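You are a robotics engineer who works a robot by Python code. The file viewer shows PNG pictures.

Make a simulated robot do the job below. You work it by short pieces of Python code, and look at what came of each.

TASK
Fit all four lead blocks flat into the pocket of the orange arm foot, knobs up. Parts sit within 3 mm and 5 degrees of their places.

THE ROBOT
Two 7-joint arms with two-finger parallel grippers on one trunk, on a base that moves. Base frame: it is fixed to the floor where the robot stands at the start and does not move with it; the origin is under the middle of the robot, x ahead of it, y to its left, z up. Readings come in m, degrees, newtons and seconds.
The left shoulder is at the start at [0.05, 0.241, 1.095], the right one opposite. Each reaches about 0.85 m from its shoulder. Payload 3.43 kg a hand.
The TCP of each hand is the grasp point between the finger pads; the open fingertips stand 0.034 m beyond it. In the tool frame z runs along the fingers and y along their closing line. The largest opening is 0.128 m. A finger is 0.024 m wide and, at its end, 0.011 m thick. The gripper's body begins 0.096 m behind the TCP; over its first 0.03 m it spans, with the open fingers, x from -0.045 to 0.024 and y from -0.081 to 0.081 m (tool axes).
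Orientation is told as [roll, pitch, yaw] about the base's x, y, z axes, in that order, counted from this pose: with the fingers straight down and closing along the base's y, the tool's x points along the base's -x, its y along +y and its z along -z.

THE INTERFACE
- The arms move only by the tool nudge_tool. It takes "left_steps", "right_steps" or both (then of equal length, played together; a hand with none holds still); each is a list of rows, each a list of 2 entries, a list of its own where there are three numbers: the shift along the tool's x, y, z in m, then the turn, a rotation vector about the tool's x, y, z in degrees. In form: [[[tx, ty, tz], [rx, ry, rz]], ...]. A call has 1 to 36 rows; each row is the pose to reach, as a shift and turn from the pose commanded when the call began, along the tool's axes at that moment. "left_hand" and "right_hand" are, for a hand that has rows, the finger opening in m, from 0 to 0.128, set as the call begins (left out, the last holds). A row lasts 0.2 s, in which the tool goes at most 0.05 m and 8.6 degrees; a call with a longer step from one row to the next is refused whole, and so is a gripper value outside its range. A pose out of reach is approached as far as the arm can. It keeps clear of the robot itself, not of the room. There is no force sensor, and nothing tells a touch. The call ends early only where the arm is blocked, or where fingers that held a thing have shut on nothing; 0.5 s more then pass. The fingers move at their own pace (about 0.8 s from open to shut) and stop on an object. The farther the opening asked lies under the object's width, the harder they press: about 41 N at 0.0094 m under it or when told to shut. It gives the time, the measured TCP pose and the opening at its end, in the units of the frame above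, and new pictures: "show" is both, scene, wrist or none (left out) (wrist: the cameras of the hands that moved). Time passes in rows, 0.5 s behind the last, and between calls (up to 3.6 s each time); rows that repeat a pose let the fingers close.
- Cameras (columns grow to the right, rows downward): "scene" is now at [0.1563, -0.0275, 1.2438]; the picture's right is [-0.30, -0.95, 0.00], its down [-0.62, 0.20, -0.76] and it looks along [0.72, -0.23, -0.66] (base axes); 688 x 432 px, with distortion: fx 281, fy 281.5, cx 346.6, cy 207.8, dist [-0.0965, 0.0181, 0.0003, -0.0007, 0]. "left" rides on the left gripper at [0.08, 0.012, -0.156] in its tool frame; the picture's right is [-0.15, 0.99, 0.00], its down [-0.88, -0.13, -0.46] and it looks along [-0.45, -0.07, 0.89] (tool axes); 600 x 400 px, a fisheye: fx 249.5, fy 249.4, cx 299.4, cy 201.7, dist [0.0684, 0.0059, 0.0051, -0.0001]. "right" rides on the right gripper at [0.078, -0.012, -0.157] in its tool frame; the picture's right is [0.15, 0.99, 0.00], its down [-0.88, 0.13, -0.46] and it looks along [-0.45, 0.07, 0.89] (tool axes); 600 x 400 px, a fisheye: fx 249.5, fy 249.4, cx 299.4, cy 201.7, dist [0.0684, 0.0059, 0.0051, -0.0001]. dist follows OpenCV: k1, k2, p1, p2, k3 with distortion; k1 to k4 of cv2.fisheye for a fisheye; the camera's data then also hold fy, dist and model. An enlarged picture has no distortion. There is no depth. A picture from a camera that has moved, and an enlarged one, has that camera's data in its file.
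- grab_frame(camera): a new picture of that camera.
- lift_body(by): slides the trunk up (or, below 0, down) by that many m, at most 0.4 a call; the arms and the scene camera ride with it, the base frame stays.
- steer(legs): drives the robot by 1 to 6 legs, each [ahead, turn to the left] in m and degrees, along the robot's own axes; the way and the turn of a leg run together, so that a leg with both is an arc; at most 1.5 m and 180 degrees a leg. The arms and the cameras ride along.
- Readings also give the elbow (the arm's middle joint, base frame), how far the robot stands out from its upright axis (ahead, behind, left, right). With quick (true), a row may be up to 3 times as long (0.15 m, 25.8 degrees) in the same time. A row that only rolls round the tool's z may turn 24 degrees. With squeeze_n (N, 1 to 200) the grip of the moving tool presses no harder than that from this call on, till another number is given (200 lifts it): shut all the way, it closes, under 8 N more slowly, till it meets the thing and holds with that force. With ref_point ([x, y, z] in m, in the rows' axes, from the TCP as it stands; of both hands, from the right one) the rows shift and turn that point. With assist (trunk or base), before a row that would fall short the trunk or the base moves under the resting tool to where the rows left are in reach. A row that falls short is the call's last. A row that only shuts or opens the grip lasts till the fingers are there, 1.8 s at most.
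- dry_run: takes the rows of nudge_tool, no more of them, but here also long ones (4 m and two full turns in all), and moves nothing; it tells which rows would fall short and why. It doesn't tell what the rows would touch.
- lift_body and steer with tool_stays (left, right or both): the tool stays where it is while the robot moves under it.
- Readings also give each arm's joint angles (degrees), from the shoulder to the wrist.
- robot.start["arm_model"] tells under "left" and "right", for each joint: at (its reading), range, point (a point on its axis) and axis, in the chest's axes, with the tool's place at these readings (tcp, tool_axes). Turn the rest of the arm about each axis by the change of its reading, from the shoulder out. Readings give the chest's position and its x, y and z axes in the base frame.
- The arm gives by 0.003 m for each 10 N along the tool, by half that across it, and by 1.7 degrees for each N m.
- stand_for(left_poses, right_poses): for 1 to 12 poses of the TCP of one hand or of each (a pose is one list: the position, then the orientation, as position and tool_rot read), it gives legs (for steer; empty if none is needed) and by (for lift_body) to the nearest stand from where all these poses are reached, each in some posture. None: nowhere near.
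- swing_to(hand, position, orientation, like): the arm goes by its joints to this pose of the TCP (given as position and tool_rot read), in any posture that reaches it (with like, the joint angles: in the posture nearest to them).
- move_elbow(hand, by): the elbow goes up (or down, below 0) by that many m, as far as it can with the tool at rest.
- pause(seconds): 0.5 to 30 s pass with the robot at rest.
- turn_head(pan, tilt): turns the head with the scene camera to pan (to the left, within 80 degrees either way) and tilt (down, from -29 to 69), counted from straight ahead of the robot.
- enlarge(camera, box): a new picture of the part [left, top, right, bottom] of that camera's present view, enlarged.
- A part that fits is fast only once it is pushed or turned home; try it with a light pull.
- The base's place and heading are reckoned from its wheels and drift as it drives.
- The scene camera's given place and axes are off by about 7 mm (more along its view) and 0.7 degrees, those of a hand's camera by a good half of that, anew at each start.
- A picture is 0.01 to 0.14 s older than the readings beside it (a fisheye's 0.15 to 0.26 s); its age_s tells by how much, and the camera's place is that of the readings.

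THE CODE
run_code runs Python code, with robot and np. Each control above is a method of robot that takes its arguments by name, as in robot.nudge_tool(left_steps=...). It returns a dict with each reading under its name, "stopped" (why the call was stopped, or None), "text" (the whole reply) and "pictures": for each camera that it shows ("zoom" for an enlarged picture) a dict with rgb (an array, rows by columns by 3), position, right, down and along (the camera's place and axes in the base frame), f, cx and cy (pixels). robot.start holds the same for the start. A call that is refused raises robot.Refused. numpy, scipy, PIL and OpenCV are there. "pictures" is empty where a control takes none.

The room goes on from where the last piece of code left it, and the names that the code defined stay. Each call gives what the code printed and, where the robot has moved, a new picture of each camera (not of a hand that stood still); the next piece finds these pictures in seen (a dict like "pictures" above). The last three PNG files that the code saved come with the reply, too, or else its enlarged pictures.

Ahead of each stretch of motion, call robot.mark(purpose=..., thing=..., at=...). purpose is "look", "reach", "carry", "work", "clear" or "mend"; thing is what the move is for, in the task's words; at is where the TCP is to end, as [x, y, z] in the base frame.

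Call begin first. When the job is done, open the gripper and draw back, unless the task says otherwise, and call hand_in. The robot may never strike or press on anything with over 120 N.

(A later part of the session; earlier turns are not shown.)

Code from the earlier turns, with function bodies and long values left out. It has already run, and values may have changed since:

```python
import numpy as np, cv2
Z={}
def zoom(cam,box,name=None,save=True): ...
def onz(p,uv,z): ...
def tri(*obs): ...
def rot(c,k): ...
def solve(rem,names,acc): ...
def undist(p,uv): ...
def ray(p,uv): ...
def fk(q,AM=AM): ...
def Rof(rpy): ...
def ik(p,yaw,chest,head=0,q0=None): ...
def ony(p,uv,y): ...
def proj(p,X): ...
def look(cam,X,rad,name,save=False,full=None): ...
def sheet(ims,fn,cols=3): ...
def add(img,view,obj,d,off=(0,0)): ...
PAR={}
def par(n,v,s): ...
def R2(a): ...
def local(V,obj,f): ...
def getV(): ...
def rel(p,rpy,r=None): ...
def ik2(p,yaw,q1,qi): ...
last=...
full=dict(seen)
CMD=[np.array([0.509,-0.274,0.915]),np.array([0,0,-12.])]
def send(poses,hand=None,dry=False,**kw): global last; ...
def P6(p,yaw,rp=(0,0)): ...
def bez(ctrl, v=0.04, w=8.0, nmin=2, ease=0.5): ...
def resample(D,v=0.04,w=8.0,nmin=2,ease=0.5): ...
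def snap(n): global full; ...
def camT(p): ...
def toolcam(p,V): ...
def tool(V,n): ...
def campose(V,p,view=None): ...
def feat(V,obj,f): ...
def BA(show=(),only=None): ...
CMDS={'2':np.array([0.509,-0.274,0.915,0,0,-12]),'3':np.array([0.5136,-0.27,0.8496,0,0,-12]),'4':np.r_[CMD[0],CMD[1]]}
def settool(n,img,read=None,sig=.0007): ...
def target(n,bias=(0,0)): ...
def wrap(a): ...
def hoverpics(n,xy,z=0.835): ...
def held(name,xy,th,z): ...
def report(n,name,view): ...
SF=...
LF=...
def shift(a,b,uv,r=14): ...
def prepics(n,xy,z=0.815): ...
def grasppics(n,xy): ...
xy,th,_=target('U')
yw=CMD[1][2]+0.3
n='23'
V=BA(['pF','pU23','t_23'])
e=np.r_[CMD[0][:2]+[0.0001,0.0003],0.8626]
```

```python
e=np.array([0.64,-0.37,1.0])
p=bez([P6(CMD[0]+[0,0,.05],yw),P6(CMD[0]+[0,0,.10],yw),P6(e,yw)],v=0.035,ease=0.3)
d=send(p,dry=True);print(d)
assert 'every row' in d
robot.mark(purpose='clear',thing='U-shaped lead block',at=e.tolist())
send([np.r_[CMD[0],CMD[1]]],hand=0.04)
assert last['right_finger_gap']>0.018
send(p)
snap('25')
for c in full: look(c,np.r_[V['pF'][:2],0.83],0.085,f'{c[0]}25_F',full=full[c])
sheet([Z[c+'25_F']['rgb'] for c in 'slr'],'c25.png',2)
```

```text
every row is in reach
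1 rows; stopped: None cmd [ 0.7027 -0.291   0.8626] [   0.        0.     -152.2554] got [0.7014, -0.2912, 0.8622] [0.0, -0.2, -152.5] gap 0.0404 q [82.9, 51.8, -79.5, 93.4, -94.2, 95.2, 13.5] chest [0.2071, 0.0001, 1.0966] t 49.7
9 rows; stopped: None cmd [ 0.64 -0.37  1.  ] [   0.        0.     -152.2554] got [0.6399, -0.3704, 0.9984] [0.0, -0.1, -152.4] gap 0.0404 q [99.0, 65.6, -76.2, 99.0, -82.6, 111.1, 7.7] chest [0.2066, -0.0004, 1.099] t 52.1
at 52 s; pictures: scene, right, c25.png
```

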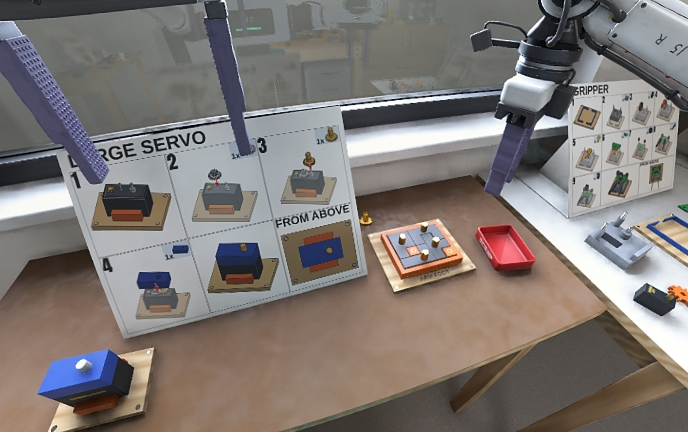

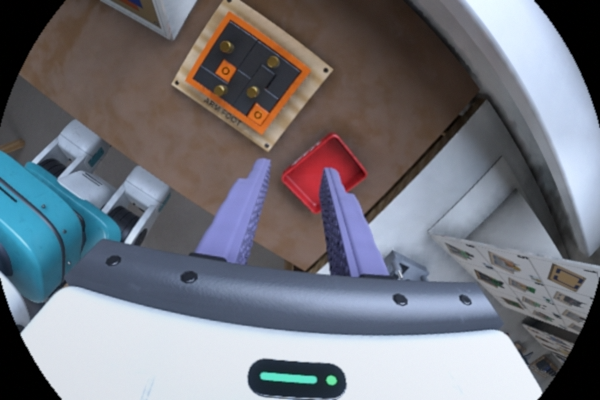

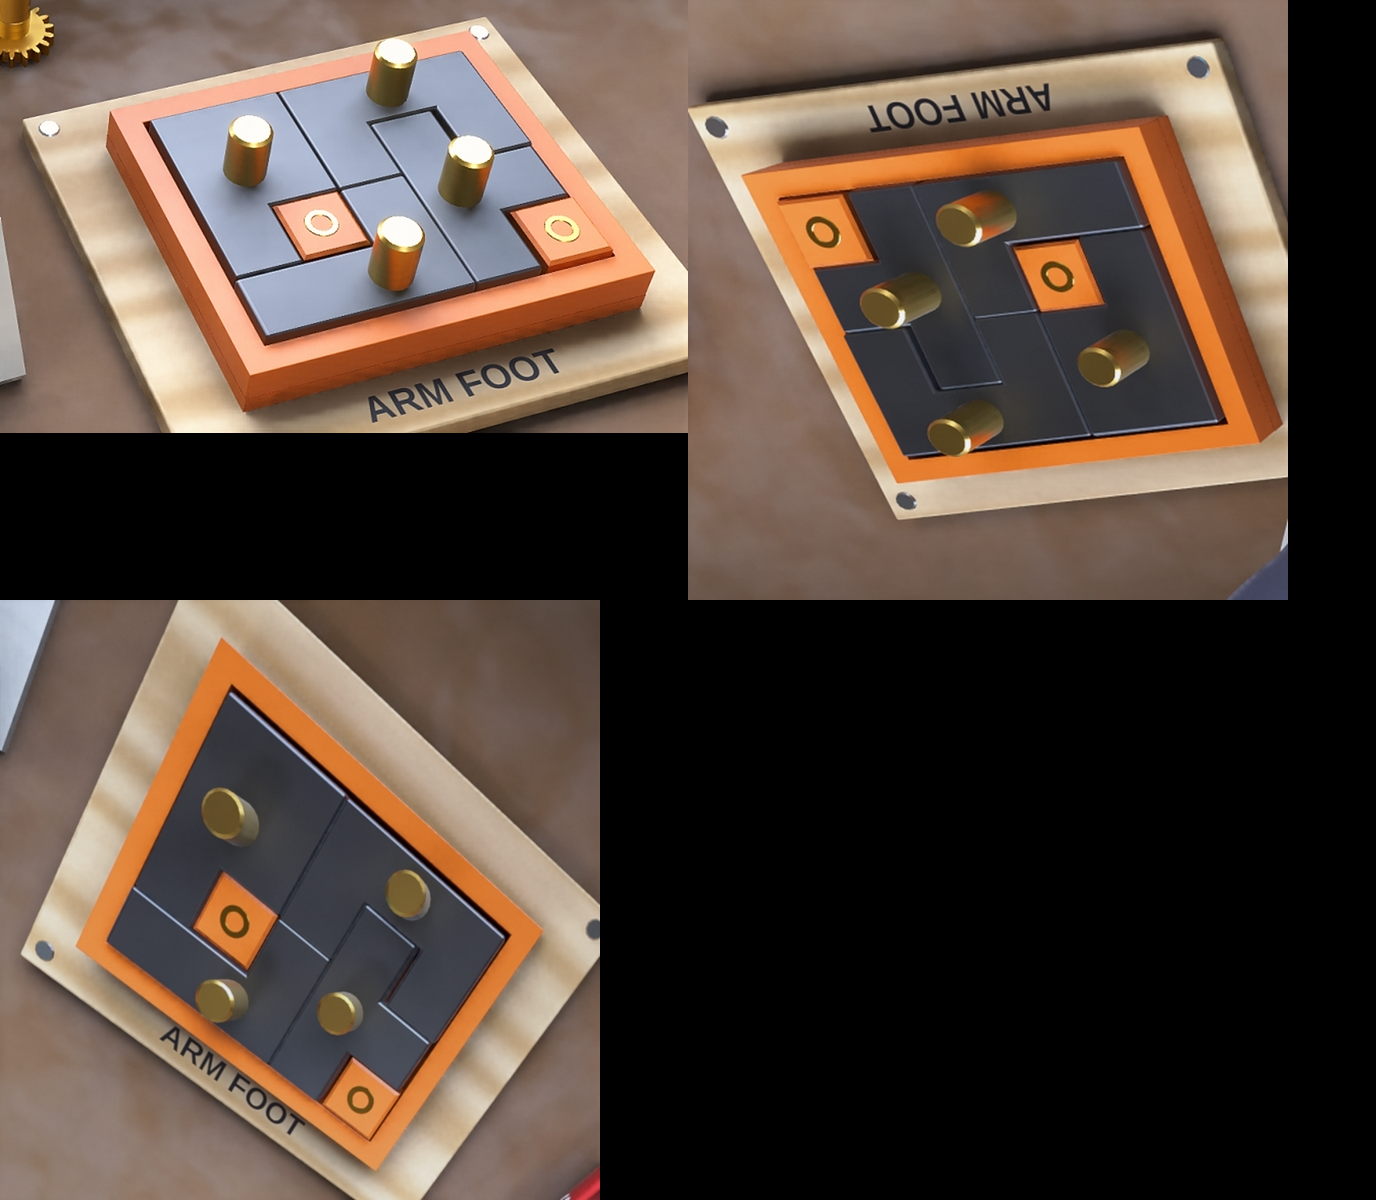

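```python
settool('25','r25_F',sig=0.01);PAR['t_25'][2][3:]=0.5
for n in 'LPTU': held(n+'z',*target(n)[:2],0.827)
add('s25_F','s25','F',{'O00':(250,374),'O50':(655,270),'O04':(110,112),'I00':(265,344),'I04':(143,123),'S04':(49,128),'S54':(480,32),'R11':(321,223),'R40':(562,229)})
add('l25_F','l25','F',{k:(u,v-600) for k,(u,v) in LF.items()}|{'R40':(823,232)},(688,0))
add('r25_F','r25','F',{'O04':(221,638),'O00':(75,945),'O50':(375,1171),'O54':(542,932),'I04':(232,684),'I54':(510,936),'S00':(44,950),'R11':(234,921),'R40':(360,1099)},(0,600))
for n,s,l,r in [('L',{'k':(401,231),'00':(267,334),'01':(236,280),'30':(474,281)},{'k':(957,225),'01':(1136,227)},{'k':(215,1001),'01':(132,888),'00':(106,941)}),
 ('P',{'k':(251,129),'32':(151,120),'30':(276,94)},{'k':(1097,366),'32':(1215,420),'30':(1093,434)},{'k':(224,813),'32':(230,690),'30':(344,796)}),
 ('T',{'k':(471,149),'00':(370,125),'01':(434,111),'31':(541,264)},{'k':(881,307),'00':(999,382),'01':(938,388)},{'k':(337,1013),'00':(366,905),'01':(415,948)}),
 ('U',{'k':(396,52),'30':(281,93),'00':(463,52),'02':(532,141)},{'k':(949,435),'00':(903,454),'02':(844,335)},{'k':(406,894),'00':(505,936)})]:
    add('s25_F','s25',n+'z',s);add('l25_F','l25',n+'z',l,(688,0));add('r25_F','r25',n+'z',r,(0,600))
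par('v_s25',np.zeros(6),[.001]*3+[.15]*3);par('v_l25',np.zeros(6),[.001]*3+[.15]*3)
V=BA(only=['t_25','v_s25','v_l25']+['p'+n+'z' for n in 'LPTU'])
for n in 'LPTU':
    xy,th,_=target(n);p=V['p'+n+'z'];print(n,'off mm',((p[:2]-xy)*1000).round(1),'deg',round(wrap(p[2]-th),2),'top vs posts mm',((p[3]-V['zr']-V['hp'])*1000).round(1),'tilt',p[4:].round(1))
```

```text
25 cam-derived [ 0.6389 -0.3699  0.9994] read [ 0.6399 -0.3704  0.9984] cmd None
rms 0.8559366610402196
('r10_a', 'r10', 'P', '01') [-2.9095  0.9001]
('s22_F', 's22', 'U22', '11') [-0.6653 -4.2686]
('r23_a', 'r23', 'U23', '32') [-2.1403 -2.3547]
('l23_a', 'l23', 'Tf', '12') [-1.803  -2.4186]
('l25_F', 'l25', 'Lz', '01') [ 3.9881 -1.3494]
L off mm [0.  0.1] deg 0.5 top vs posts mm [-0.3] tilt [ 0.5 -0.4]
P off mm [-0.9 -0.2] deg -0.49 top vs posts mm [-0.7] tilt [ 0.6 -0.3]
T off mm [-0.3  1. ] deg -0.66 top vs posts mm [-0.2] tilt [-0.9  0.5]
U off mm [-1.  -0.1] deg 0.07 top vs posts mm [-1.2] tilt [-0.6  0.2]
at 52 s; pictures: none, as the robot has not moved
```

Request:
hand_in()

```text
Handed in.
```

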